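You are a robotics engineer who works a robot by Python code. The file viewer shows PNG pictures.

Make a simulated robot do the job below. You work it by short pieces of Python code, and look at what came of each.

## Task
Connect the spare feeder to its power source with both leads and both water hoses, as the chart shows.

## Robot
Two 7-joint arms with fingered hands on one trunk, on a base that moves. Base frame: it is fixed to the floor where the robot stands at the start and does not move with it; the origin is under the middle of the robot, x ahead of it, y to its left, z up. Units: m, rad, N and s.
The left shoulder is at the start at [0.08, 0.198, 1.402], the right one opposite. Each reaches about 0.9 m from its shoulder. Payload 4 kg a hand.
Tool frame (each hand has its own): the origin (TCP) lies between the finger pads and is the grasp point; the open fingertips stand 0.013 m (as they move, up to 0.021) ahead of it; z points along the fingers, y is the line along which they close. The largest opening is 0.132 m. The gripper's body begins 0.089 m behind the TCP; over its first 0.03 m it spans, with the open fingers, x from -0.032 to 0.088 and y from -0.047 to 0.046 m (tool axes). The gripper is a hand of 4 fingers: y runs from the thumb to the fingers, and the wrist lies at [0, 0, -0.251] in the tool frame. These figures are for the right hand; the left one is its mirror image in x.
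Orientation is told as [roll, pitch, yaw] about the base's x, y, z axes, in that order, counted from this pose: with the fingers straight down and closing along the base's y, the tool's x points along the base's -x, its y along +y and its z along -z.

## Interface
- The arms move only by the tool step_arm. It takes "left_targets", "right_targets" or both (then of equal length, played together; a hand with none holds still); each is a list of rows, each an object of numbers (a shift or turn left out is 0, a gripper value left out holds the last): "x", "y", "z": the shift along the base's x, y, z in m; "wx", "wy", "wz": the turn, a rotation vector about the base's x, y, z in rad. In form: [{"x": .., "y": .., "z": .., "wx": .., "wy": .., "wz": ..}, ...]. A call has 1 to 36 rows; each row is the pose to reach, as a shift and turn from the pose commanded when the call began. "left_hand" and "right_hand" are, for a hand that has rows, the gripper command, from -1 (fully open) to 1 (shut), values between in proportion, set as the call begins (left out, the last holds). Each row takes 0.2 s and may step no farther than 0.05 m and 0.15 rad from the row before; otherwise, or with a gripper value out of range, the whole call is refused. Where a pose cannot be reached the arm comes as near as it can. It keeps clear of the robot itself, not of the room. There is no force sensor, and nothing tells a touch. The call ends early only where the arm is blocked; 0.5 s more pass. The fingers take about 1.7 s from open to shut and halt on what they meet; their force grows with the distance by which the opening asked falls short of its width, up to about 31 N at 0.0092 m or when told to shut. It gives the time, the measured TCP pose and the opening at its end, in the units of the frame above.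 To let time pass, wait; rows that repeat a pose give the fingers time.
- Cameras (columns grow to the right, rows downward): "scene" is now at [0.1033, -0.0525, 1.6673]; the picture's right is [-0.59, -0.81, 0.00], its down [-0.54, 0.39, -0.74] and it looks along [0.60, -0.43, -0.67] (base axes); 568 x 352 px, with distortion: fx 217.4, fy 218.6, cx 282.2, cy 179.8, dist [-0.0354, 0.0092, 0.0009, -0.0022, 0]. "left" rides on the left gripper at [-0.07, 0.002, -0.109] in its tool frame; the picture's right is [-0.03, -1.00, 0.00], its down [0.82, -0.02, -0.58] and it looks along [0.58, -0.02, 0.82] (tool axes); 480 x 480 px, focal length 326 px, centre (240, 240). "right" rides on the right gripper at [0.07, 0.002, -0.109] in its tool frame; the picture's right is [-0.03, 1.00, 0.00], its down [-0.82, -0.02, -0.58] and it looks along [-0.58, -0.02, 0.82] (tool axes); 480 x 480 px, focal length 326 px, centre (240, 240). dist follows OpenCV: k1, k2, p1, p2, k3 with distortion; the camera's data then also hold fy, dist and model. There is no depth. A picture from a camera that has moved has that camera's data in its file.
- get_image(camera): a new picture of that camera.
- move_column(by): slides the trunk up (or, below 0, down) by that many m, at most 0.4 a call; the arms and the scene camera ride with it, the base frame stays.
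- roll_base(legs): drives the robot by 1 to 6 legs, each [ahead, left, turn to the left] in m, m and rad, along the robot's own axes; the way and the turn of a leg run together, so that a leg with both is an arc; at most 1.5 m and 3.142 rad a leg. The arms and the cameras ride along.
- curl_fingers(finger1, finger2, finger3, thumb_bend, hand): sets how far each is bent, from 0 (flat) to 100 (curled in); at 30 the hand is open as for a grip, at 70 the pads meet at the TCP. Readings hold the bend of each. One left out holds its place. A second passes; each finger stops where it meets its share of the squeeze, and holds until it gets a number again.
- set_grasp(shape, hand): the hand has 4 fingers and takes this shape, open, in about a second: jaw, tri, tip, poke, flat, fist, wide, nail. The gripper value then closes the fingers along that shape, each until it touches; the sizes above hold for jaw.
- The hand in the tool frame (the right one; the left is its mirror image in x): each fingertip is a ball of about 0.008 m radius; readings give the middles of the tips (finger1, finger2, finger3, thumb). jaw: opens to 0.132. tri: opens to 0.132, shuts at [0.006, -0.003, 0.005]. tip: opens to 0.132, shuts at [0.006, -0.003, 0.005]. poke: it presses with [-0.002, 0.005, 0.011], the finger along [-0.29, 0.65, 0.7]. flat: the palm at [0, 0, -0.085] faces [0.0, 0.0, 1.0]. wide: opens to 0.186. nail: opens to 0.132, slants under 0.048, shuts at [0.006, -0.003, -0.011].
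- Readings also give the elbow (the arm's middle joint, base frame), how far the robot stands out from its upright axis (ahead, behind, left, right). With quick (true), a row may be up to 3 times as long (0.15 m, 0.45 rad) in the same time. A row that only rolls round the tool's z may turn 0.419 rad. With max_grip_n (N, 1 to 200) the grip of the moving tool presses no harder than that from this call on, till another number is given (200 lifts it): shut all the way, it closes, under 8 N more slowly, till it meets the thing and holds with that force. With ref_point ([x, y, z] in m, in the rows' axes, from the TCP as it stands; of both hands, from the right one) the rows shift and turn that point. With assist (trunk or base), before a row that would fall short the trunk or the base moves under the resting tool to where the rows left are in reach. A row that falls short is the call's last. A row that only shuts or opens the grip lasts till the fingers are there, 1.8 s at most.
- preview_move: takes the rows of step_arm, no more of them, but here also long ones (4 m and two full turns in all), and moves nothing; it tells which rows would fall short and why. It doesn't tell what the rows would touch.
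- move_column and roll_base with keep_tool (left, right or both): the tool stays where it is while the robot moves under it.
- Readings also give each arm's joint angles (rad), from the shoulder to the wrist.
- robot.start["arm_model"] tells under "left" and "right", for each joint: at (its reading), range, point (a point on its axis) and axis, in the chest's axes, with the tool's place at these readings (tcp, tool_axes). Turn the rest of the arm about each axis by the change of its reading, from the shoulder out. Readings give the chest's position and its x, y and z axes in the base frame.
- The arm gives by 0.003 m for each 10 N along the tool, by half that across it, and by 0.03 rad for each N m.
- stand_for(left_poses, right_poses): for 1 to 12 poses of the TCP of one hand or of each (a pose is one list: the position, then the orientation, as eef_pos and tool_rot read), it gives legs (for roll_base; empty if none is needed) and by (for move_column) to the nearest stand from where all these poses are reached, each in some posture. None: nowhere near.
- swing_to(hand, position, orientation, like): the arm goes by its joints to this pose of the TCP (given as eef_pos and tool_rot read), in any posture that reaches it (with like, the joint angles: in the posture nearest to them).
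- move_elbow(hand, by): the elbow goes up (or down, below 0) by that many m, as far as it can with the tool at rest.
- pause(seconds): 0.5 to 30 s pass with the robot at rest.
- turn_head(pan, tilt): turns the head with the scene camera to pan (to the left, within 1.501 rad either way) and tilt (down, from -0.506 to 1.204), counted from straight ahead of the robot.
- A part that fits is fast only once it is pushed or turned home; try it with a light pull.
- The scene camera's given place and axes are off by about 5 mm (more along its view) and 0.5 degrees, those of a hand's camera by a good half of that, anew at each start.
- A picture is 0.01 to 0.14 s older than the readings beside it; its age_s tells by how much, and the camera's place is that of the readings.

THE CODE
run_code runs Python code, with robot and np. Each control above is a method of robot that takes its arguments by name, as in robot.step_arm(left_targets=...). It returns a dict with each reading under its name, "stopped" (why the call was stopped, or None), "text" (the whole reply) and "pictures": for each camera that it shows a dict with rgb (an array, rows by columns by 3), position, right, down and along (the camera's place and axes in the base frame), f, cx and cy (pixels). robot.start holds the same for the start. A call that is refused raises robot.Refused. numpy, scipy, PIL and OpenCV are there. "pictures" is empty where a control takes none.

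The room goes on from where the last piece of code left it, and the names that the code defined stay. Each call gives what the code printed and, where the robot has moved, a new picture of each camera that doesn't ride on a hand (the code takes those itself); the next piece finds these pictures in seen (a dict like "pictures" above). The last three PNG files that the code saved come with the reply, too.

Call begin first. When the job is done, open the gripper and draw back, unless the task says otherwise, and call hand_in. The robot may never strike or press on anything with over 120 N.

Request:
begin()

```text
The code runs in /workdir/runs/start0.
time: 0.0
left_eef_pos: [0.6346, -0.0368, 0.9864]
left_tool_rot: [0.001, 0.002, 0.0]
left_gripper_width: 0.1319
left_shape: jaw
left_bend: [30.0, 30.0, 30.0, 30.0]
left_fingertips: [[-0.018, 0.0739, 0.0056], [0.0181, 0.0738, 0.0045], [0.0171, -0.0739, 0.0051], [-0.0172, -0.0739, 0.0052]]
left_joint angles: [-0.398, 0.888, 0.129, 0.674, 2.433, 2.086, -1.881]
left_elbow: [0.3463, 0.0841, 1.2363]
right_eef_pos: [0.1717, -0.4745, 0.985]
right_tool_rot: [0.002, 0.002, 0.002]
right_gripper_width: 0.1319
right_shape: jaw
right_bend: [30.0, 30.0, 30.0, 30.0]
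right_fingertips: [[0.0177, 0.0738, 0.0053], [-0.0179, 0.0742, 0.0051], [-0.0181, -0.0747, 0.0057], [0.0182, -0.0739, 0.0049]]
right_joint angles: [1.253, -0.763, 1.26, 1.482, 2.07, 2.609, -0.754]
right_elbow: [0.0794, -0.1949, 1.1496]
trunk travel left (down, up): [-0.811, 0.029]
robot x, y, heading: [0.003, 0.0014, 0.003]
stands out: [0.729, 0.275, 0.285, 0.557]
chest position: [0.003, -0.0017, 1.402]
chest axes: [[1.0, 0.0, -0.002], [0.0, 1.0, 0.0012], [0.002, -0.0012, 1.0]]
head pan, tilt: [-0.625, 0.735]
at 0 s; pictures: scene
```

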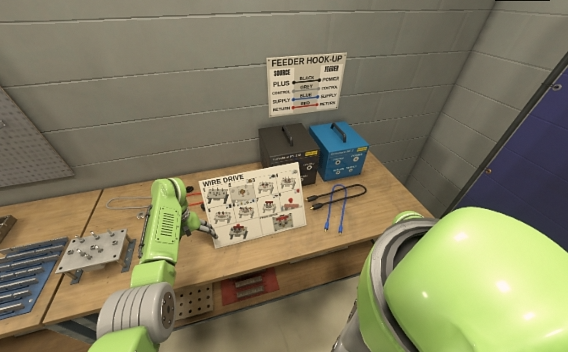

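```python
from PIL import Image
import cv2, json
def save(p,name,scale=2,crop=None):
    im=p['rgb'] if isinstance(p,dict) else p
    if crop: im=im[crop[1]:crop[3],crop[0]:crop[2]]
    im=cv2.resize(np.ascontiguousarray(im),None,fx=scale,fy=scale,interpolation=cv2.INTER_CUBIC)
    Image.fromarray(im).save(name)
print(robot.start.keys())
r=robot.get_image(camera='scene'); print(r.keys()); print(r['text'])
p=r['pictures']['scene']; print({k:v for k,v in p.items() if k!='rgb'})
save(p,'a.png',5,(180,40,400,260))
for c in ['left','right']:
    r=robot.get_image(camera=c); save(r['pictures'][c],c+'.png',1.5)
print(robot.start['arm_model'])
print([m for m in dir(robot) if not m.startswith('_')])
```

```text
dict_keys(['stopped', 'text', 'time', 'left_eef_pos', 'left_tool_rot', 'left_gripper_width', 'left_shape', 'left_bend', 'left_fingertips', 'left_joint angles', 'left_elbow', 'right_eef_pos', 'right_tool_rot', 'right_gripper_width', 'right_shape', 'right_bend', 'right_fingertips', 'right_joint angles', 'right_elbow', 'trunk travel left (down, up)', 'robot x, y, heading', 'stands out', 'chest position', 'chest axes', 'head pan, tilt', 'pictures', 'arm_model'])
dict_keys(['stopped', 'text', 'taken', 'pictures'])
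taken
{'position': array([ 0.1033, -0.0525,  1.6673]), 'right': array([-5.856e-01, -8.106e-01,  3.000e-04]), 'down': array([-0.5446,  0.3932, -0.7408]), 'along': array([ 0.6004, -0.4339, -0.6717]), 'f': 217.4, 'cx': 282.2, 'cy': 179.8, 'fy': 218.6, 'dist': array([-0.0354,  0.0092,  0.0009, -0.0022,  0.    ]), 'model': 'radial', 'age_s': 0.028}
{'left': {'at': [-0.39881, 0.88907, 0.12828, 0.6737, 2.43247, 2.08567, -1.88077], 'range': [[-1.8675, 1.8675], [-1.15192, 2.16421], [-0.45379, 1.65806], [0.03491, 2.56563], [-2.86234, 2.86234], [-2.86234, 2.86234], [-3.00197, 3.00197]], 'point': [[0.0769, 0.1993, 0.1001], [0.0771, 0.1992, 0.0001], [0.1975, 0.1484, -0.1055], [0.3468, 0.0855, -0.1627], [0.4401, 0.0462, -0.1865], [0.6299, -0.0338, -0.1611], [0.6301, -0.0339, -0.2311]], 'axis': [[-0.002, 0.0012, 1.0], [-0.3883, -0.9215, 0.0003], [-0.3883, -0.9215, 0.0003], [-0.3883, -0.9215, 0.0003], [-0.9146, 0.3853, -0.1223], [-0.2658, 0.8253, 0.4982], [-0.003, 0.0014, 1.0]], 'slides': [False, False, False, False, False, False, False], 'tcp': [0.6306, -0.0341, -0.4125], 'tool_axes': [[-1.0, -0.0002, -0.003], [-0.0002, 1.0, -0.0014], [0.003, -0.0014, -1.0]]}, 'right': {'at': [1.25384, -0.76253, 1.25978, 1.48126, 2.07031, 2.60997, -0.75485], 'range': [[-1.8675, 1.8675], [-1.15192, 2.16421], [-0.45379, 1.65806], [0.03491, 2.56563], [-2.86234, 2.86234], [-2.86234, 2.86234], [-3.00197, 3.00197]], 'point': [[0.0769, -0.1958, 0.1006], [0.0771, -0.1959, 0.0005], [0.0412, -0.0858, -0.1211], [0.0763, -0.1922, -0.2513], [0.1087, -0.2909, -0.2455], [0.1679, -0.4718, -0.1629], [0.1681, -0.4719, -0.2329]], 'axis': [[0.002, -0.0012, -1.0], [-0.9502, -0.3117, -0.0016], [-0.9502, -0.3117, -0.0016], [-0.9502, -0.3117, -0.0016], [0.2853, -0.8718, 0.3982], [0.6322, -0.594, -0.4974], [0.0031, -0.0013, -1.0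]], 'slides': [False, False, False, False, False, False, False], 'tcp': [0.1687, -0.4721, -0.4142], 'tool_axes': [[-1.0, 0.0001, -0.0031], [0.0001, 1.0, -0.0013], [0.0031, -0.0013, -1.0]]}}
['Refused', 'start']
at 0 s; pictures: a.png, left.png, right.png
```

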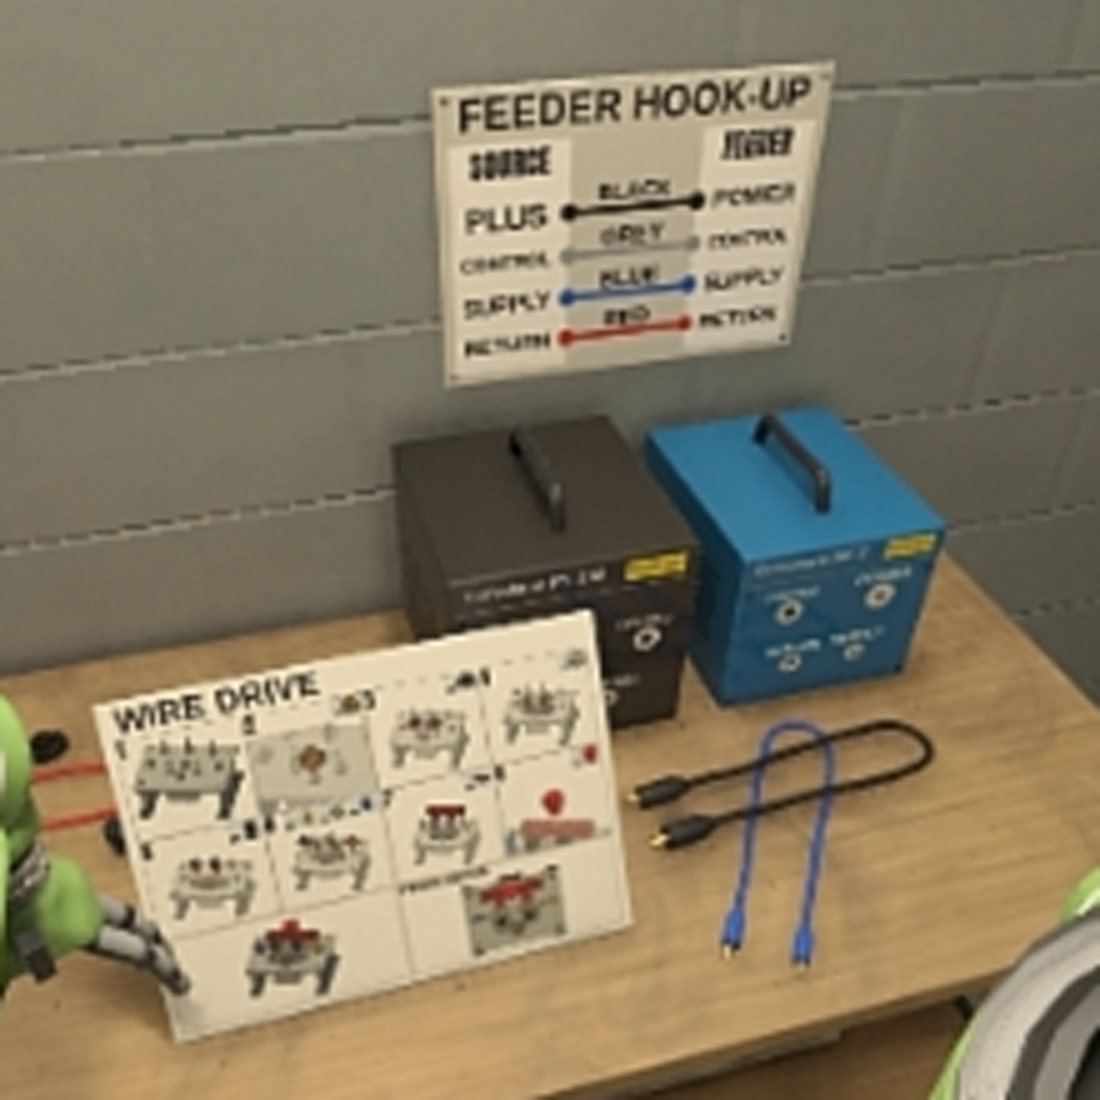

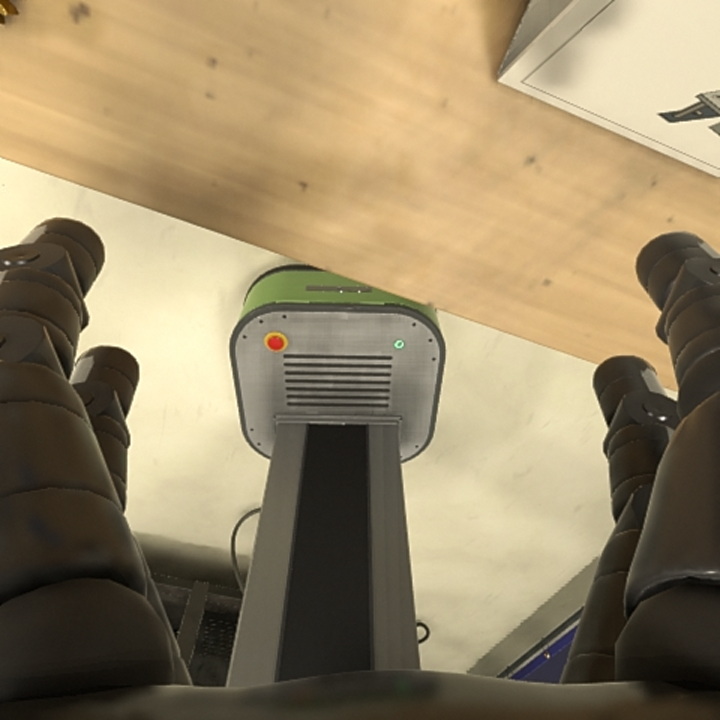

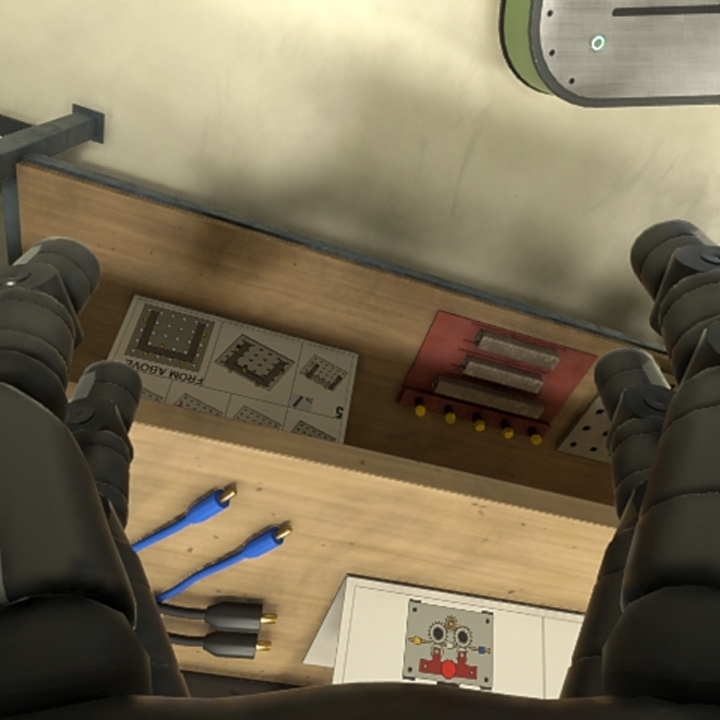

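```python
from scipy.spatial.transform import Rotation as Rot
np.set_printoptions(precision=4,suppress=True,linewidth=150)
def ray(p,u,v):
    if 'dist' in p and p.get('dist') is not None:
        K=np.array([[p['f'],0,p['cx']],[0,p.get('fy',p['f']),p['cy']],[0,0,1]])
        x,y=cv2.undistortPoints(np.array([[[u,v]]],float),K,np.array(p['dist'],float))[0,0]
    else:
        x=(u-p['cx'])/p['f'];y=(v-p['cy'])/p['f']
    d=np.array(p['along'])+x*np.array(p['right'])+y*np.array(p['down'])
    return np.array(p['position']),d/np.linalg.norm(d)
def onz(p,u,v,z):
    o,d=ray(p,u,v); return o+d*(z-o[2])/d[2]
def onplane(p,u,v,P,n):
    o,d=ray(p,u,v); return o+d*np.dot(np.array(P)-o,n)/np.dot(d,n)
def proj(p,P):
    q=np.array(P)-p['position']; c=np.array([q@p['right'],q@p['down'],q@p['along']])
    x,y=c[0]/c[2],c[1]/c[2]
    if 'dist' in p and p.get('dist') is not None:
        k1,k2,p1,p2,k3=p['dist'];r2=x*x+y*y;s=1+k1*r2+k2*r2*r2+k3*r2**3
        x,y=x*s+2*p1*x*y+p2*(r2+2*x*x), y*s+p1*(r2+2*y*y)+2*p2*x*y
    return np.array([p['cx']+p['f']*x,p['cy']+p.get('fy',p['f'])*y])
def tri(obs):
    A=np.zeros((3,3));b=np.zeros(3);L=[]
    for p,u,v in obs:
        o,d=ray(p,u,v);M=np.eye(3)-np.outer(d,d);A+=M;b+=M@o;L.append((o,M))
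    X=np.linalg.solve(A,b)
    return X,[round(float(np.linalg.norm(M@(X-o))),4) for o,M in L]
def pic(c): return robot.get_image(camera=c)['pictures'][c]
S0=p; R0=pic('right'); L0=pic('left')
print({k:v for k,v in R0.items() if k!='rgb'})
# blue plug tips
print(tri([(S0,180+727/5,40+955/5),(R0,288/1.5,527/1.5)]))
print(tri([(S0,180+801/5,40+966/5),(R0,233/1.5,489/1.5)]))
print(tri([(S0,180+632/5,40+925/5),(R0,348/1.5,574/1.5)]))
r=robot.turn_head(pan=0.2,tilt=0.7); S1=pic('scene'); save(S1,'a.png',2.5)
r=robot.turn_head(pan=-1.3,tilt=0.6); S2=pic('scene'); save(S2,'b.png',2.5)
r=robot.turn_head(pan=1.2,tilt=0.7); S3=pic('scene'); save(S3,'c.png',2.5)
print(r['text'])
```

```text
{'position': array([ 0.1018, -0.4722,  1.0935]), 'right': array([0.0251, 0.9997, 0.0004]), 'down': array([ 0.817 , -0.0208,  0.5761]), 'along': array([ 0.576 , -0.0142, -0.8173]), 'f': 326.2, 'cx': 240.0, 'cy': 240.0, 'age_s': 0.027}
(array([ 0.4497, -0.5423,  0.8411]), [0.0017, 0.0017])
(array([ 0.3993, -0.5815,  0.845 ]), [0.005, 0.005])
(array([ 0.5265, -0.4956,  0.8377]), [0.0022, 0.0022])
time: 6.2
left_eef_pos: [0.6343, -0.0368, 0.9865]
left_tool_rot: [0.001, 0.002, 0.0]
left_gripper_width: 0.1319
left_shape: jaw
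left_bend: [30.0, 30.0, 30.0, 30.0]
left_fingertips: [[-0.018, 0.0739, 0.0056], [0.0181, 0.0738, 0.0045], [0.0171, -0.0739, 0.0051], [-0.0172, -0.0739, 0.0052]]
left_joint angles: [-0.4, 0.89, 0.127, 0.672, 2.431, 2.087, -1.881]
left_elbow: [0.3477, 0.0865, 1.2413]
right_eef_pos: [0.172, -0.475, 0.9852]
right_tool_rot: [0.002, 0.002, 0.002]
right_gripper_width: 0.1319
right_shape: jaw
right_bend: [30.0, 30.0, 30.0, 30.0]
right_fingertips: [[0.0177, 0.0738, 0.0053], [-0.0179, 0.0742, 0.0051], [-0.0181, -0.0747, 0.0057], [0.0182, -0.0739, 0.0049]]
right_joint angles: [1.253, -0.761, 1.262, 1.477, 2.068, 2.613, -0.756]
right_elbow: [0.0794, -0.1949, 1.1496]
trunk travel left (down, up): [-0.811, 0.029]
robot x, y, heading: [0.003, 0.0014, 0.003]
stands out: [0.729, 0.275, 0.285, 0.558]
chest position: [0.003, -0.0017, 1.402]
chest axes: [[1.0, 0.0, -0.002], [0.0, 1.0, 0.0011], [0.002, -0.0011, 1.0]]
head pan, tilt: [1.203, 0.698]
at 6 s; pictures: scene, a.png, b.png, c.png
```

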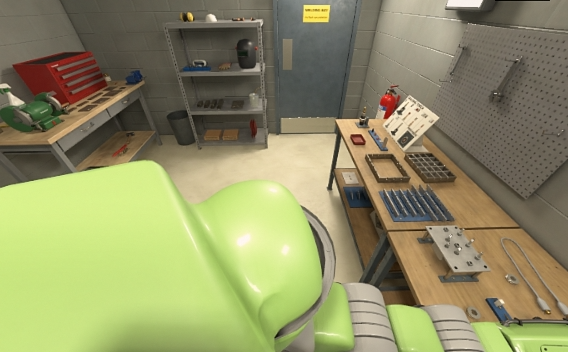

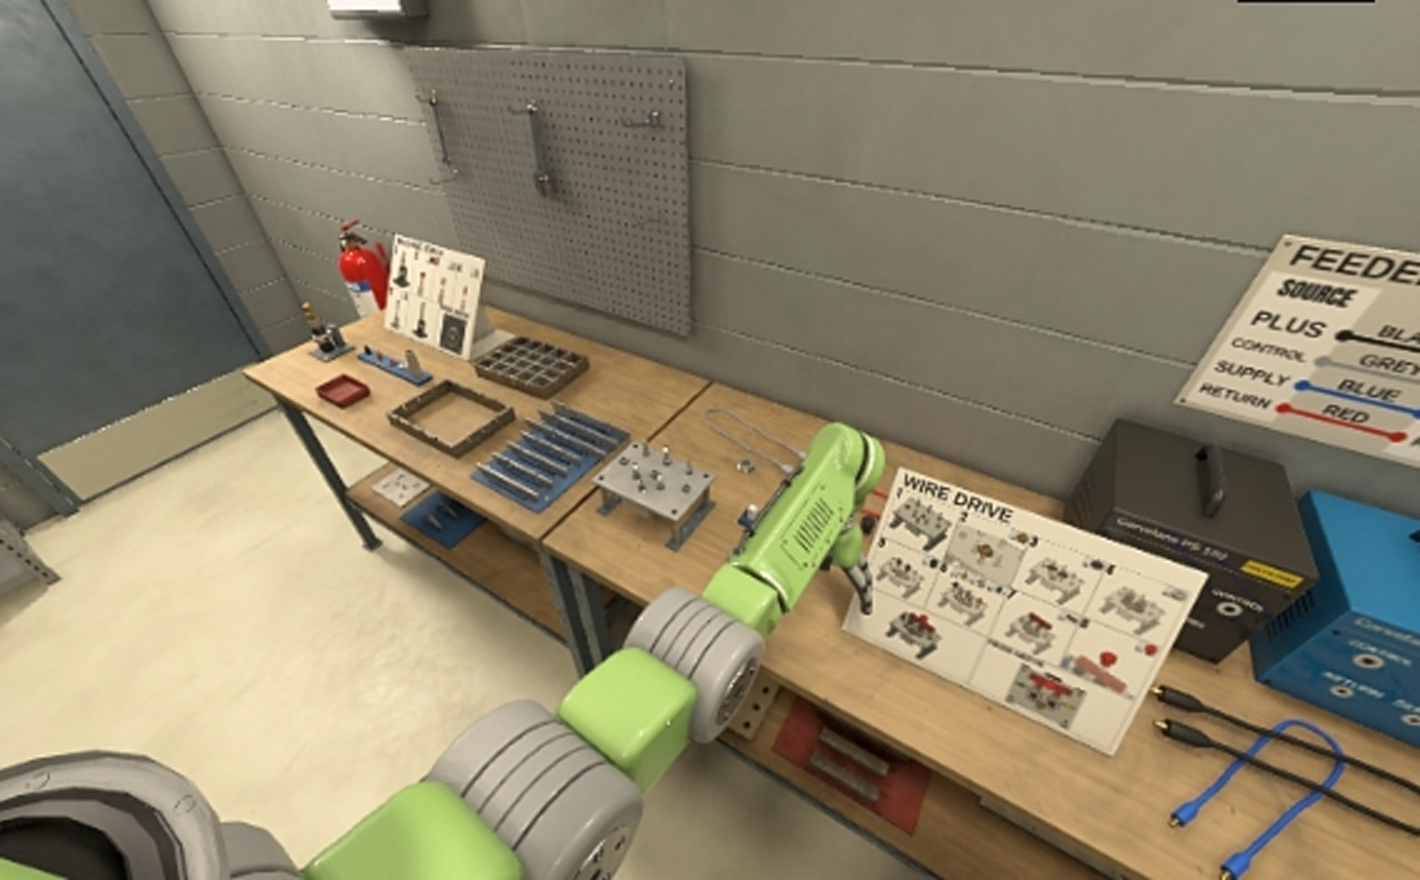

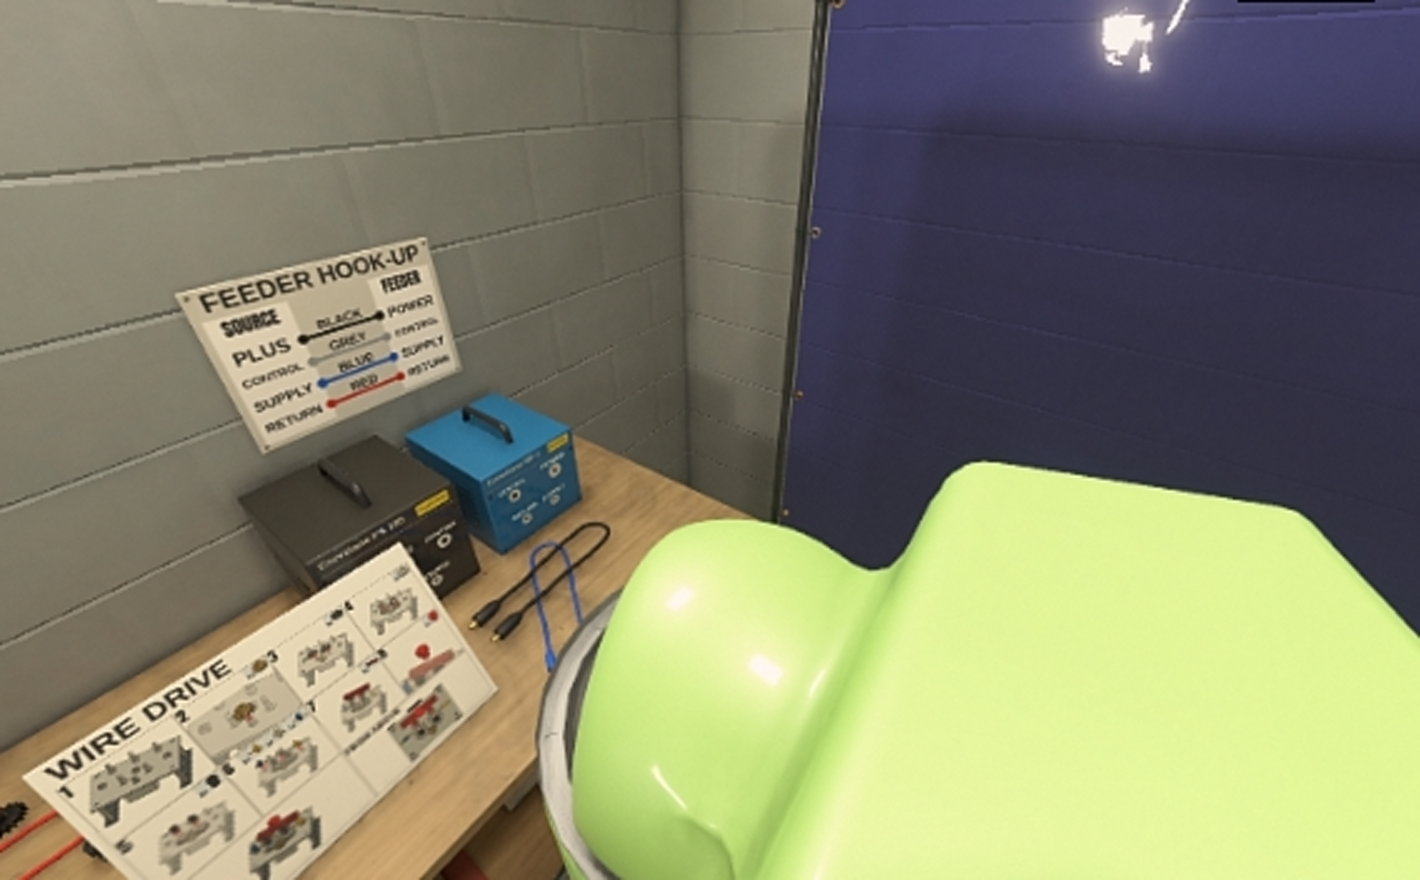

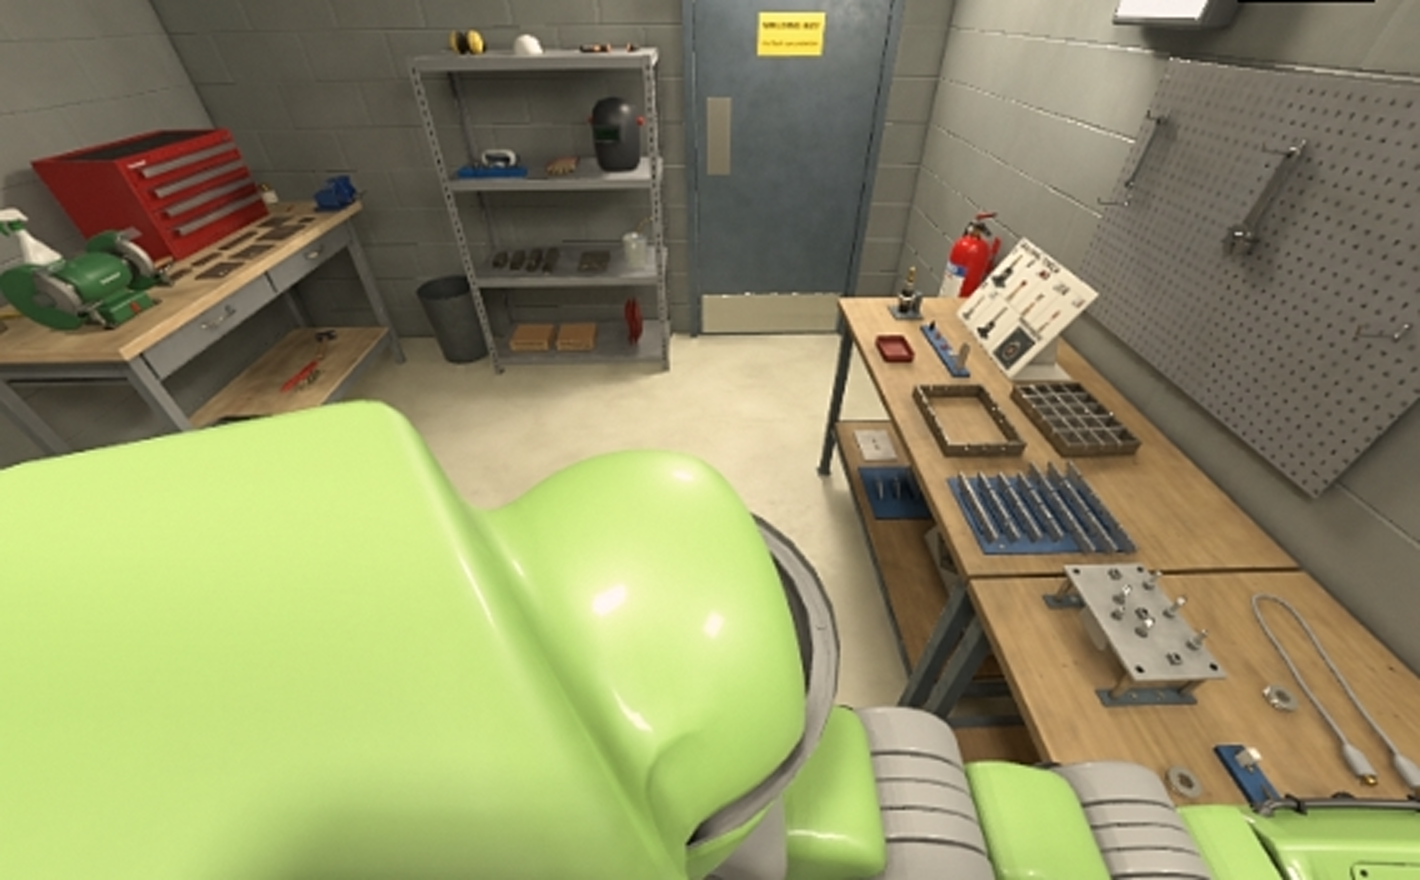

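```python
def projN(p,P):
    q=P-p['position']; c=np.stack([q@p['right'],q@p['down'],q@p['along']],-1)
    x,y=c[...,0]/c[...,2],c[...,1]/c[...,2]
    bad=(c[...,2]<0.01)|(x*x+y*y>3.5)
    if 'dist' in p and p.get('dist') is not None:
        k1,k2,p1,p2,k3=p['dist'];r2=x*x+y*y;s=1+k1*r2+k2*r2*r2+k3*r2**3
        x,y=x*s+2*p1*x*y+p2*(r2+2*x*x), y*s+p1*(r2+2*y*y)+2*p2*x*y
    u=p['cx']+p['f']*x; v=p['cy']+p.get('fy',p['f'])*y
    u[bad]=-10
    return u.astype('f4'),v.astype('f4')
def ortho(p,z,x0,x1,y0,y1,res,name=None,grid=0.1):
    xs=np.arange(x1,x0,-res); ys=np.arange(y1,y0,-res)
    X,Y=np.meshgrid(xs,ys,indexing='ij'); P=np.stack([X,Y,np.full_like(X,z)],-1)
    u,v=projN(p,P); im=cv2.remap(p['rgb'],u,v,cv2.INTER_CUBIC)
    for x in np.arange(np.ceil(x0/grid)*grid,x1,grid):
        i=int((x1-x)/res); im[i:i+1,::4]=(0,255,255); cv2.putText(im,'%.2f'%x,(2,i-2),0,0.4,(255,0,255),1)
    for y in np.arange(np.ceil(y0/grid)*grid,y1,grid):
        j=int((y1-y)/res); im[::4,j:j+1]=(0,255,255); cv2.putText(im,'%.2f'%y,(j+2,12),0,0.4,(255,0,255),1)
    if name: Image.fromarray(im).save(name)
    return im
ortho(S0,0.835,0,1.3,-1.3,0.9,0.0016,'a.png')
ortho(S1,0.835,0,1.3,-1.3,0.9,0.0016,'b.png')
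for n,(u,v) in dict(a=(0,305),b=(352,255),c=(435,217),d=(368,152),e=(60,203)).items(): print(n,onz(S0,u,v,0.835))
```

```text
a [0.9    0.6049 0.835 ]
b [ 0.3021 -0.5549  0.835 ]
c [ 0.1925 -1.039   0.835 ]
d [ 0.7344 -1.2178  0.835 ]
e [1.3798 0.4506 0.835 ]
at 6 s; pictures: a.png, b.png
```

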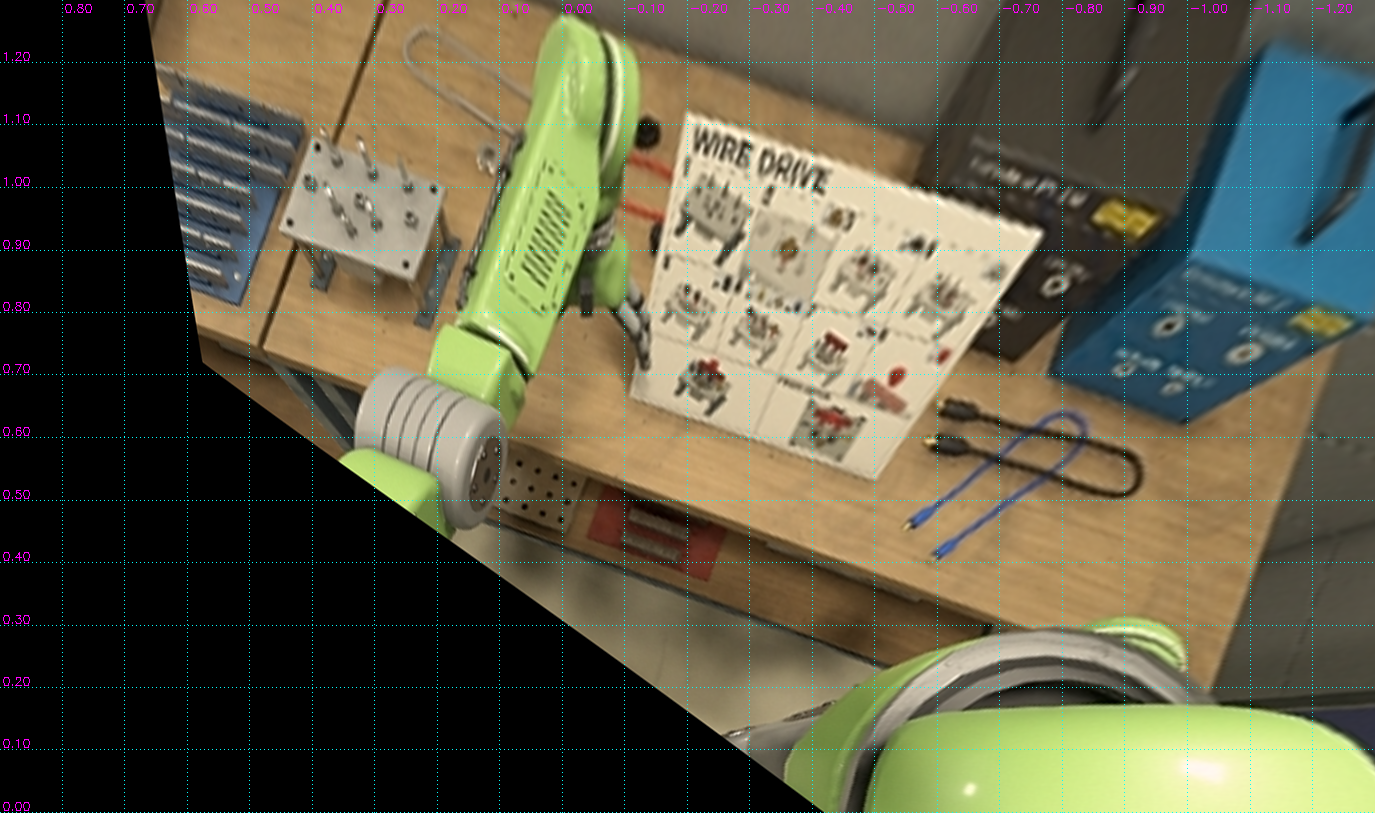

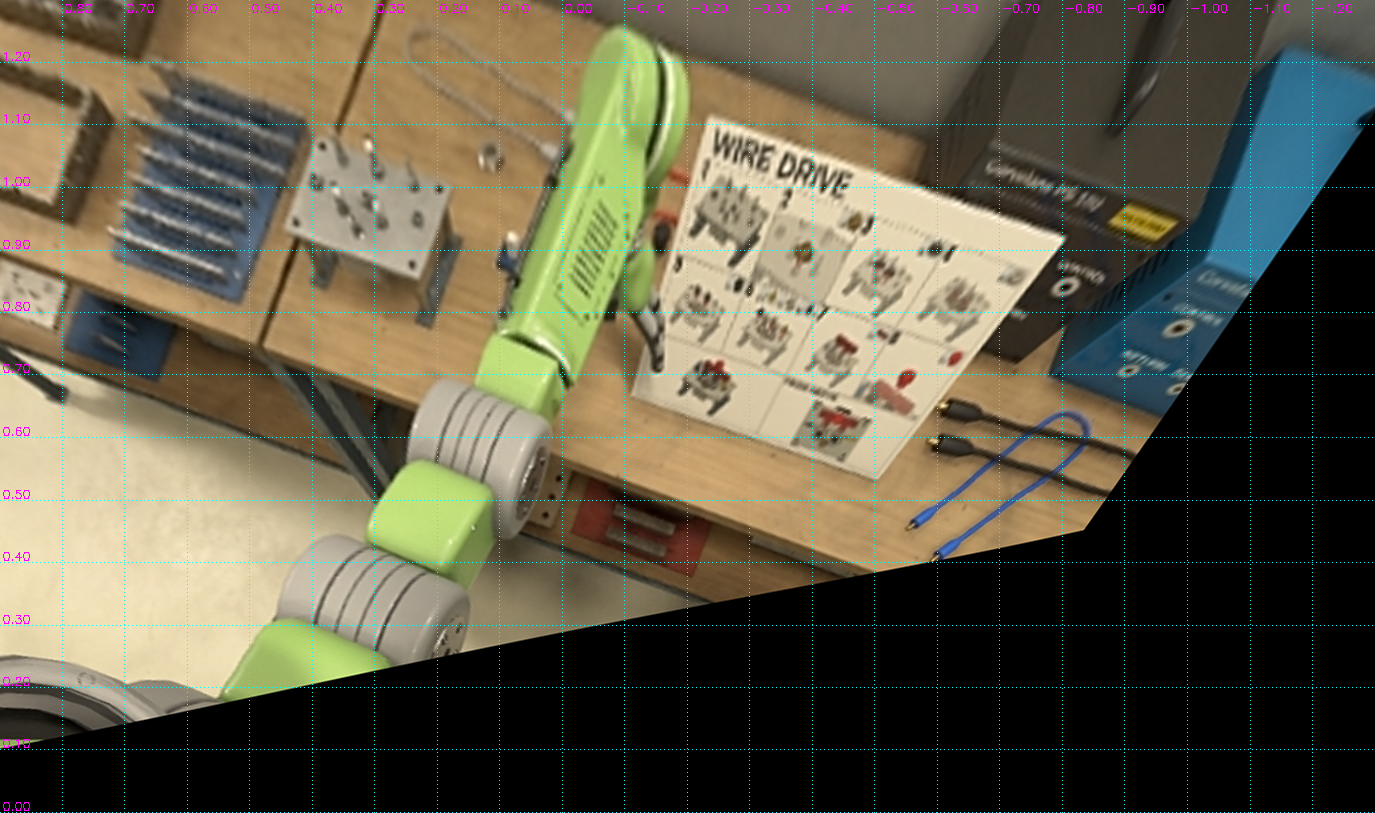

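```python
TH=-0.347
RW=Rot.from_euler('z',TH).as_matrix()   # bench frame -> base frame
def W(a,b,z): return RW@np.array([a,b,z],float)
def toW(P): return RW.T@np.array(P,float)
RT0=np.diag([-1.,1,-1])
def rpy2R(rpy): return Rot.from_euler('xyz',rpy).as_matrix()@RT0
def R2rpy(R): return Rot.from_matrix(R@RT0).as_euler('xyz')
ST=dict(r)
def upd(r):
    for k,v in r.items():
        if k not in('pictures',): ST[k]=v
    if r.get('stopped'): print('STOPPED:',r['stopped'])
    return r
def pose(h): return np.array(ST[h+'_eef_pos'],float),rpy2R(ST[h+'_tool_rot'])
CMD={}
def sync(h=None):
    for k in ([h] if h else ['left','right']): CMD[k]=pose(k)
sync()
def mkrows(p0,R0,wps,step=0.04,astep=0.13):
    rows=[];pa,Ra=p0,R0
    for pb,Rb in wps:
        pb=np.array(pb,float); Rb=Ra if Rb is None else Rb
        rv=Rot.from_matrix(Rb@Ra.T).as_rotvec()
        n=max(1,int(np.ceil(max(np.linalg.norm(pb-pa)/step,np.linalg.norm(rv)/astep))))
        for i in range(1,n+1):
            rows.append((pa+(pb-pa)*i/n,Rot.from_rotvec(rv*i/n).as_matrix()@Ra))
        pa,Ra=pb,Rb
    return rows
def rel(p0,R0,rows):
    out=[]
    for p,R in rows:
        d=p-p0;w=Rot.from_matrix(R@R0.T).as_rotvec()
        out.append(dict(x=float(d[0]),y=float(d[1]),z=float(d[2]),wx=float(w[0]),wy=float(w[1]),wz=float(w[2])))
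    return out
def show(h):
    p,R=pose(h); print(h,'W',toW(p),'err',toW(p-CMD[h][0]),'aerr',toW(Rot.from_matrix(R@CMD[h][1].T).as_rotvec()),'w',ST[h+'_gripper_width'],'q',ST[h+'_joint angles'],'t',ST['time'])
def path(h,wps,step=0.04,astep=0.13,grip=None,quiet=False,hold=0,**kw):
    rows=mkrows(*CMD[h],wps,step,astep); rows+= [rows[-1]]*hold
    while rows:
        p0,R0=CMD[h]; ch=[]
        while rows and len(ch)<36 and np.linalg.norm(Rot.from_matrix(rows[0][1]@R0.T).as_rotvec())<2.9: ch.append(rows.pop(0))
        a={h+'_targets':rel(p0,R0,ch)}; a.update(kw)
        if grip is not None: a[h+'_hand']=float(grip)
        r=upd(robot.step_arm(**a))
        CMD[h]=ch[-1]
        if r.get('stopped'):
            print(r['text'][:600]); show(h); sync(h); return False
    if not quiet: show(h)
    return True
def go(h,p=None,R=None,**kw): return path(h,[(CMD[h][0] if p is None else p,R)],**kw)
def mv(h,a=0,b=0,z=0,**kw): return go(h,CMD[h][0]+W(a,b,z),**kw)
def prev(h,wps):
    rows=mkrows(*CMD[h],wps,0.3,0.6)
    r=robot.preview_move(**{h+'_targets':rel(*CMD[h],rows)}); print(r['text']); return r
# kinematics
AM=robot.start['arm_model']
def fk(h,q,chest=None):
    m=AM[h]; R=np.eye(3); t=np.zeros(3); pts=[]
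    for i in range(7):
        P=np.array(m['point'][i]); ax=np.array(m['axis'][i]); pts.append(R@P+t)
        Ri=Rot.from_rotvec(ax/np.linalg.norm(ax)*(q[i]-m['at'][i])).as_matrix()
        t=R@(P-Ri@P)+t; R=R@Ri
    p=R@np.array(m['tcp'])+t; Rt=R@np.array(m['tool_axes']).T
    cp,cR=chest if chest is not None else (np.array(ST['chest position']),np.array(ST['chest axes']).T)
    return cp+cR@p,cR@Rt,np.array(pts)@cR.T+cp
for h in ['left','right']: print(fk(h,ST[h+'_joint angles']))
mv('left',z=0.08); 
prev('left',[(np.array([0.35,0.30,1.12]),None)])
go('left',np.array([0.45,0.10,1.12]))
r=upd(robot.turn_head(pan=-0.2,tilt=0.75)); print(r['text'])
```

```text
(array([ 0.632 , -0.0356,  0.9876]), array([[-1.    ,  0.0004, -0.0014],
       [ 0.0004,  1.    ,  0.0015],
       [ 0.0014,  0.0015, -1.    ]]), array([[ 0.0801,  0.1975,  1.5022],
       [ 0.0801,  0.1975,  1.4022],
       [ 0.2003,  0.1466,  1.2964],
       [ 0.3494,  0.0836,  1.2388],
       [ 0.4426,  0.0443,  1.2145],
       [ 0.6324, -0.036 ,  1.239 ],
       [ 0.6323, -0.0359,  1.169 ]]))
(array([ 0.1712, -0.4735,  0.987 ]), array([[-1.    ,  0.0005,  0.0007],
       [ 0.0005,  1.    ,  0.0015],
       [-0.0007,  0.0015, -1.    ]]), array([[ 0.0801, -0.1976,  1.5022],
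       [ 0.0801, -0.1976,  1.4021],
       [ 0.0439, -0.0876,  1.2805],
       [ 0.079 , -0.1943,  1.1506],
       [ 0.1115, -0.2929,  1.1562],
       [ 0.171 , -0.4739,  1.2383],
       [ 0.1711, -0.4738,  1.1683]]))
left W [0.6072 0.1808 1.0686] err [-0.0018 -0.0003  0.0021] aerr [ 0.0007 -0.0019  0.    ] w 0.1319 q [-0.4, 0.853, 0.342, 0.684, 2.232, 2.398, -2.08] t 7.6
left hand would fall short: row 2 (row 2: joint 3, 6 at its end (1 is at the shoulder); short by 0.196 m and 0.0 rad; no clear posture reaches the last pose from here; it does with the base -0.2 m ahead and 0.0 to the left; it does with the tool turned by [0.367, -0.367, 0.0] rad about the base axes; with assist the robot looks for a place from which the rows are in reach)
left fingertips at the last pose, as now bent (base frame): [[0.367, 0.376, 1.116], [0.331, 0.376, 1.116], [0.331, 0.228, 1.116], [0.367, 0.228, 1.116]]
left W [0.4282 0.2379 1.1117] err [ 0.039  -0.0092 -0.0083] aerr [ 0.0008 -0.0082 -0.    ] w 0.1319 q [-0.288, -0.223, 1.515, 0.775, 1.845, 2.862, -2.581] t 9.1
time: 11.0
left_eef_pos: [0.4841, 0.0774, 1.1112]
left_tool_rot: [0.001, 0.002, 0.001]
left_gripper_width: 0.1319
left_shape: jaw
left_bend: [30.0, 30.0, 30.0, 30.0]
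left_fingertips: [[-0.018, 0.0739, 0.0056], [0.0181, 0.0738, 0.0045], [0.0171, -0.0739, 0.0051], [-0.0172, -0.0739, 0.0052]]
left_joint angles: [-0.288, -0.223, 1.524, 0.761, 1.84, 2.868, -2.585]
left_elbow: [0.2101, 0.1605, 1.2507]
right_eef_pos: [0.1742, -0.4744, 0.9857]
right_tool_rot: [0.002, 0.002, 0.002]
right_gripper_width: 0.1319
right_shape: jaw
right_bend: [30.0, 30.0, 30.0, 30.0]
right_fingertips: [[0.0177, 0.0738, 0.0053], [-0.0179, 0.0742, 0.0051], [-0.0181, -0.0747, 0.0057], [0.0182, -0.0739, 0.0049]]
right_joint angles: [1.251, -0.646, 1.04, 1.583, 2.07, 2.609, -0.752]
right_elbow: [0.0794, -0.1949, 1.1496]
trunk travel left (down, up): [-0.835, 0.005]
robot x, y, heading: [0.003, 0.0014, 0.003]
stands out: [0.579, 0.275, 0.281, 0.557]
chest position: [0.0025, -0.0014, 1.4246]
chest axes: [[1.0, 0.0, -0.0013], [0.0, 1.0, 0.0007], [0.0013, -0.0007, 1.0]]
head pan, tilt: [-0.202, 0.752]
at 11 s; pictures: scene
```

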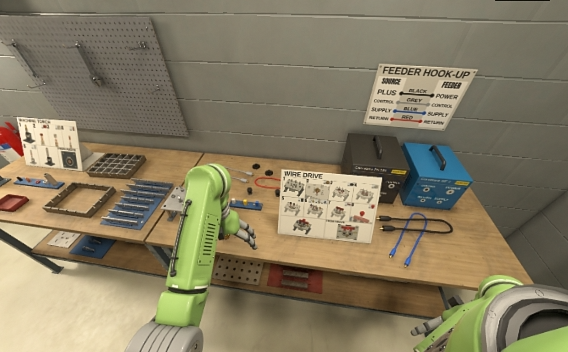

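```python
S4=seen['scene']; save(S4,'a.png',5,(190,110,490,290))
sync('left')
from scipy.optimize import least_squares
def chest_at(a,b,hd,z=1.42):
    return (W(a,b,z),Rot.from_euler('z',TH+hd).as_matrix())
def ik(h,p,R,q0=None,chest=None,wreg=0.01,margin=0.03):
    rg=np.array(AM[h]['range']); lo,hi=rg[:,0]+margin,rg[:,1]-margin
    q0=np.clip(np.array(ST[h+'_joint angles'] if q0 is None else q0,float),lo+1e-4,hi-1e-4)
    def f(q):
        pp,RR,_=fk(h,q,chest)
        return np.r_[(pp-p)*10,Rot.from_matrix(RR@R.T).as_rotvec()*2,wreg*(q-q0)]
    s=least_squares(f,q0,bounds=(lo,hi),max_nfev=60)
    return s.x,np.linalg.norm(s.fun[:3])/10,np.linalg.norm(s.fun[3:6])/2
def orthoW(p,z,a0,a1,b0,b1,res,name=None,grid=0.1):
    xs=np.arange(a1,a0,-res); ys=np.arange(b1,b0,-res)
    X,Y=np.meshgrid(xs,ys,indexing='ij'); P=np.stack([X,Y,np.full_like(X,z)],-1)@RW.T
    u,v=projN(p,P); im=cv2.remap(p['rgb'],u,v,cv2.INTER_CUBIC)
    for x in np.arange(np.ceil(a0/grid)*grid,a1,grid):
        i=int(round((a1-x)/res)); im[i:i+1,::4]=(0,255,255); cv2.putText(im,'%.2f'%x,(2,i-2),0,0.4,(255,0,255),1)
    for y in np.arange(np.ceil(b0/grid)*grid,b1,grid):
        j=int(round((b1-y)/res)); im[::4,j:j+1]=(0,255,255); cv2.putText(im,'%.2f'%y,(j+2,12),0,0.4,(255,0,255),1)
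    if name: Image.fromarray(im).save(name)
    return im
orthoW(S4,0.835,0.45,1.3,-1.05,0.75,0.0013,'b.png')
r=upd(robot.turn_head(pan=-1.5,tilt=0.35)); S5=pic('scene'); save(S5,'c.png',2.5)
```

```text
at 13 s; pictures: scene, a.png, b.png, c.png
```

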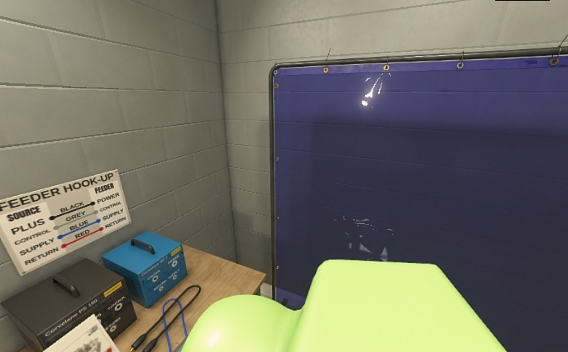

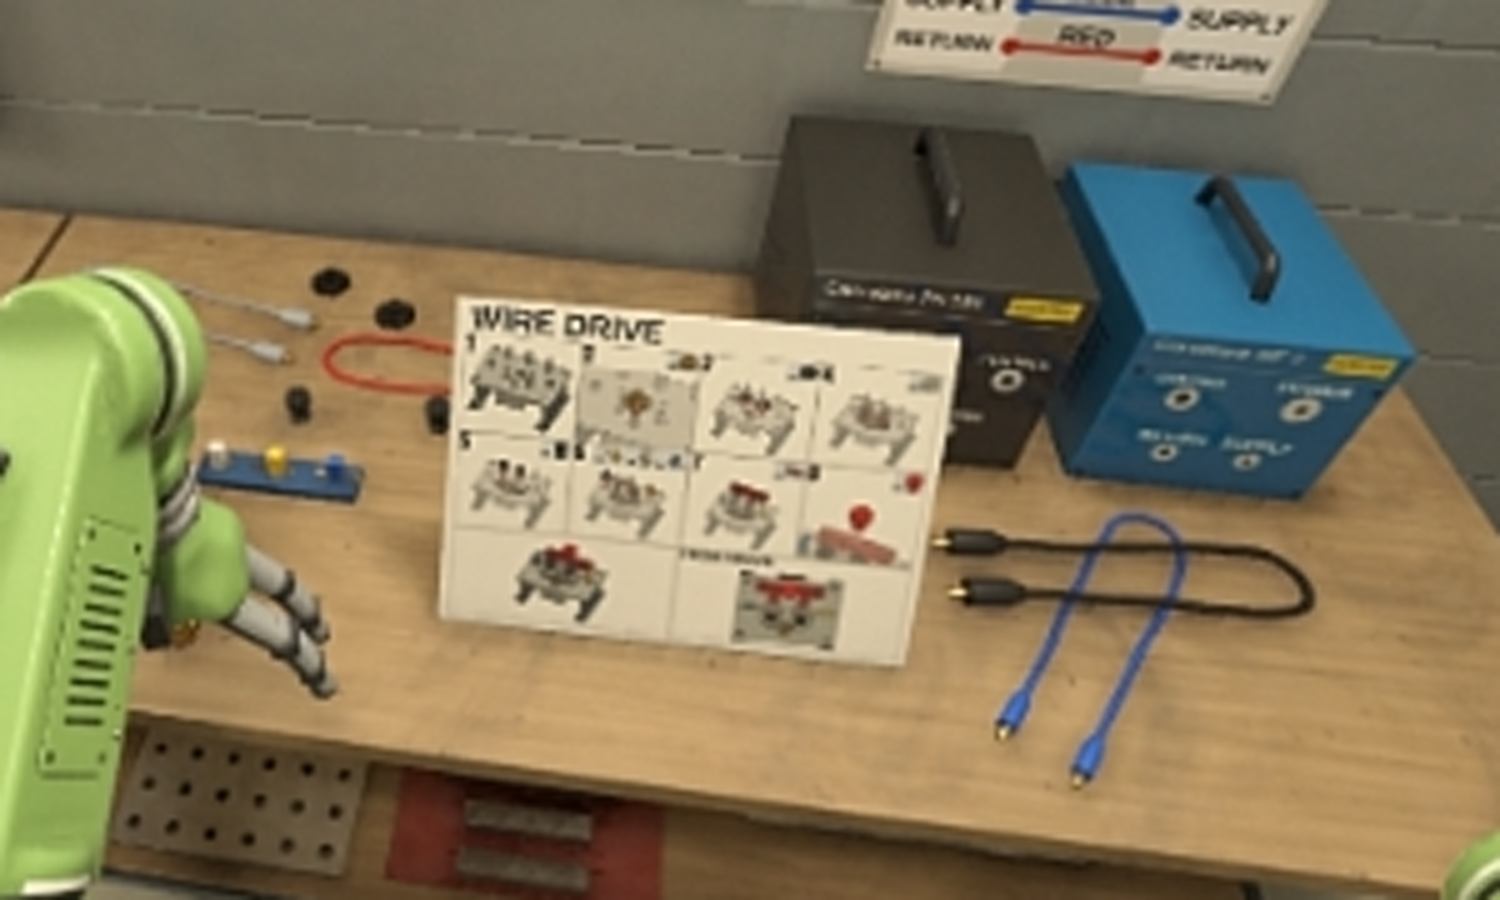

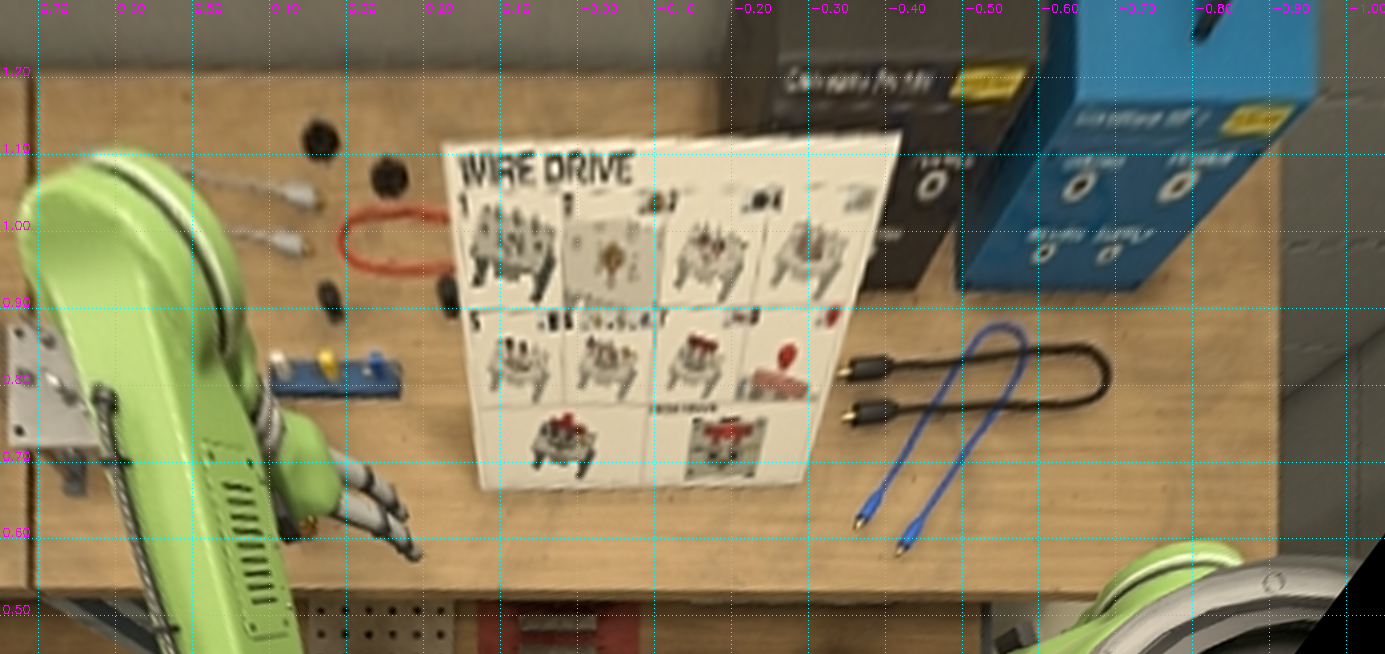

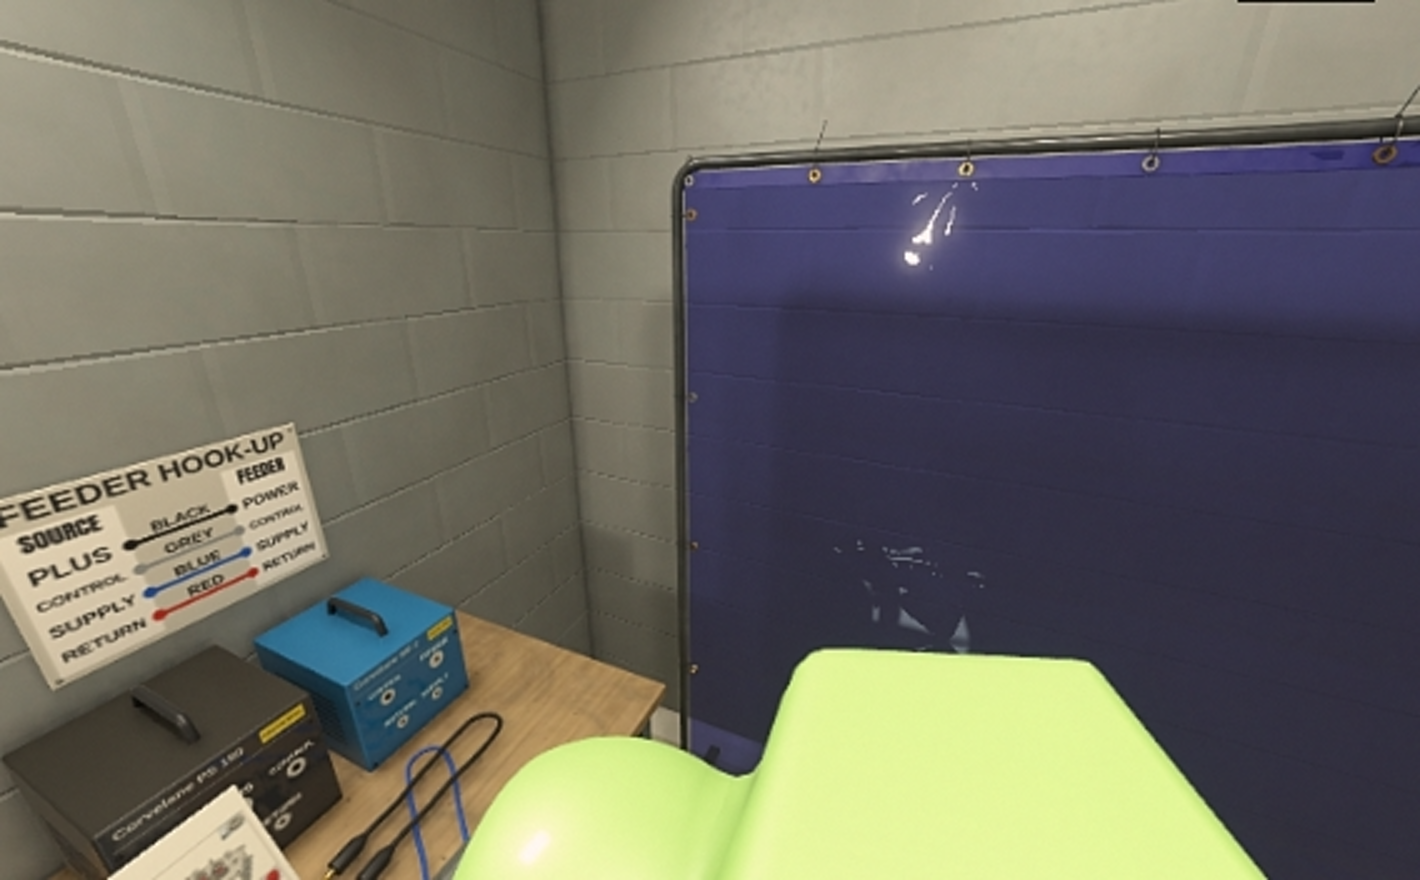

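```python
print(onz(L0,200,177,0.1),onz(L0,200,177,0.2),onz(L0,220,205,0.3))
print(toW(onz(S5,274,325,0.0)), toW(onz(S5,274,66,1.8)))
prev('right',[(CMD['right'][0]+np.array([0.2,0.05,0.1]),None)])
go('right',CMD['right'][0]+np.array([0.2,0.05,0.1]))
r=upd(robot.roll_base(legs=[[0,0,TH-0.003],[0.0,-0.30,0]])); sync(); print(r['text'])
r=upd(robot.turn_head(pan=0.0,tilt=0.72)); S6=pic('scene'); save(S6,'a.png',2.5)
```

```text
[0.2508 0.0869 0.1   ] [0.2965 0.0747 0.2   ] [0.2596 0.0107 0.3   ]
[ 0.637  -1.1934  0.    ] [ 0.3126 -0.5766  1.8   ]
every row is in reach
right fingertips at the last pose, as now bent (base frame): [[0.354, -0.349, 1.081], [0.39, -0.349, 1.081], [0.39, -0.497, 1.081], [0.354, -0.497, 1.081]]
right W [ 0.4936 -0.2713  1.0856] err [-0.0008  0.0018  0.0004] aerr [0. 0. 0.] w 0.1319 q [0.658, -0.511, 1.552, 1.023, 1.829, 2.88, -0.4] t 15.1
time: 19.1
left_eef_pos: [0.375, -0.3812, 1.1117]
left_tool_rot: [0.003, 0.001, -0.362]
left_gripper_width: 0.1319
left_shape: jaw
left_bend: [30.0, 30.0, 30.0, 30.0]
left_fingertips: [[-0.018, 0.0739, 0.0056], [0.0181, 0.0738, 0.0045], [0.0171, -0.0739, 0.0051], [-0.0172, -0.0739, 0.0052]]
left_joint angles: [-0.288, -0.227, 1.525, 0.763, 1.84, 2.868, -2.583]
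left_elbow: [0.1445, -0.2051, 1.2461]
right_eef_pos: [0.0944, -0.8089, 1.0855]
right_tool_rot: [0.003, 0.0, -0.36]
right_gripper_width: 0.1319
right_shape: jaw
right_bend: [30.0, 30.0, 30.0, 30.0]
right_fingertips: [[0.0177, 0.0738, 0.0053], [-0.0179, 0.0742, 0.0051], [-0.0181, -0.0747, 0.0057], [0.0182, -0.0739, 0.0049]]
right_joint angles: [0.658, -0.511, 1.552, 1.023, 1.829, 2.88, -0.401]
right_elbow: [-0.0572, -0.5656, 1.2251]
trunk travel left (down, up): [-0.835, 0.005]
robot x, y, heading: [-0.1019, -0.2816, -0.358]
stands out: [0.579, 0.275, 0.279, 0.507]
chest position: [-0.1048, -0.2854, 1.4256]
chest axes: [[0.9362, -0.3514, -0.0017], [0.3514, 0.9362, 0.0021], [0.0009, -0.0026, 1.0]]
head pan, tilt: [-1.499, 0.351]
at 21 s; pictures: scene, a.png
```

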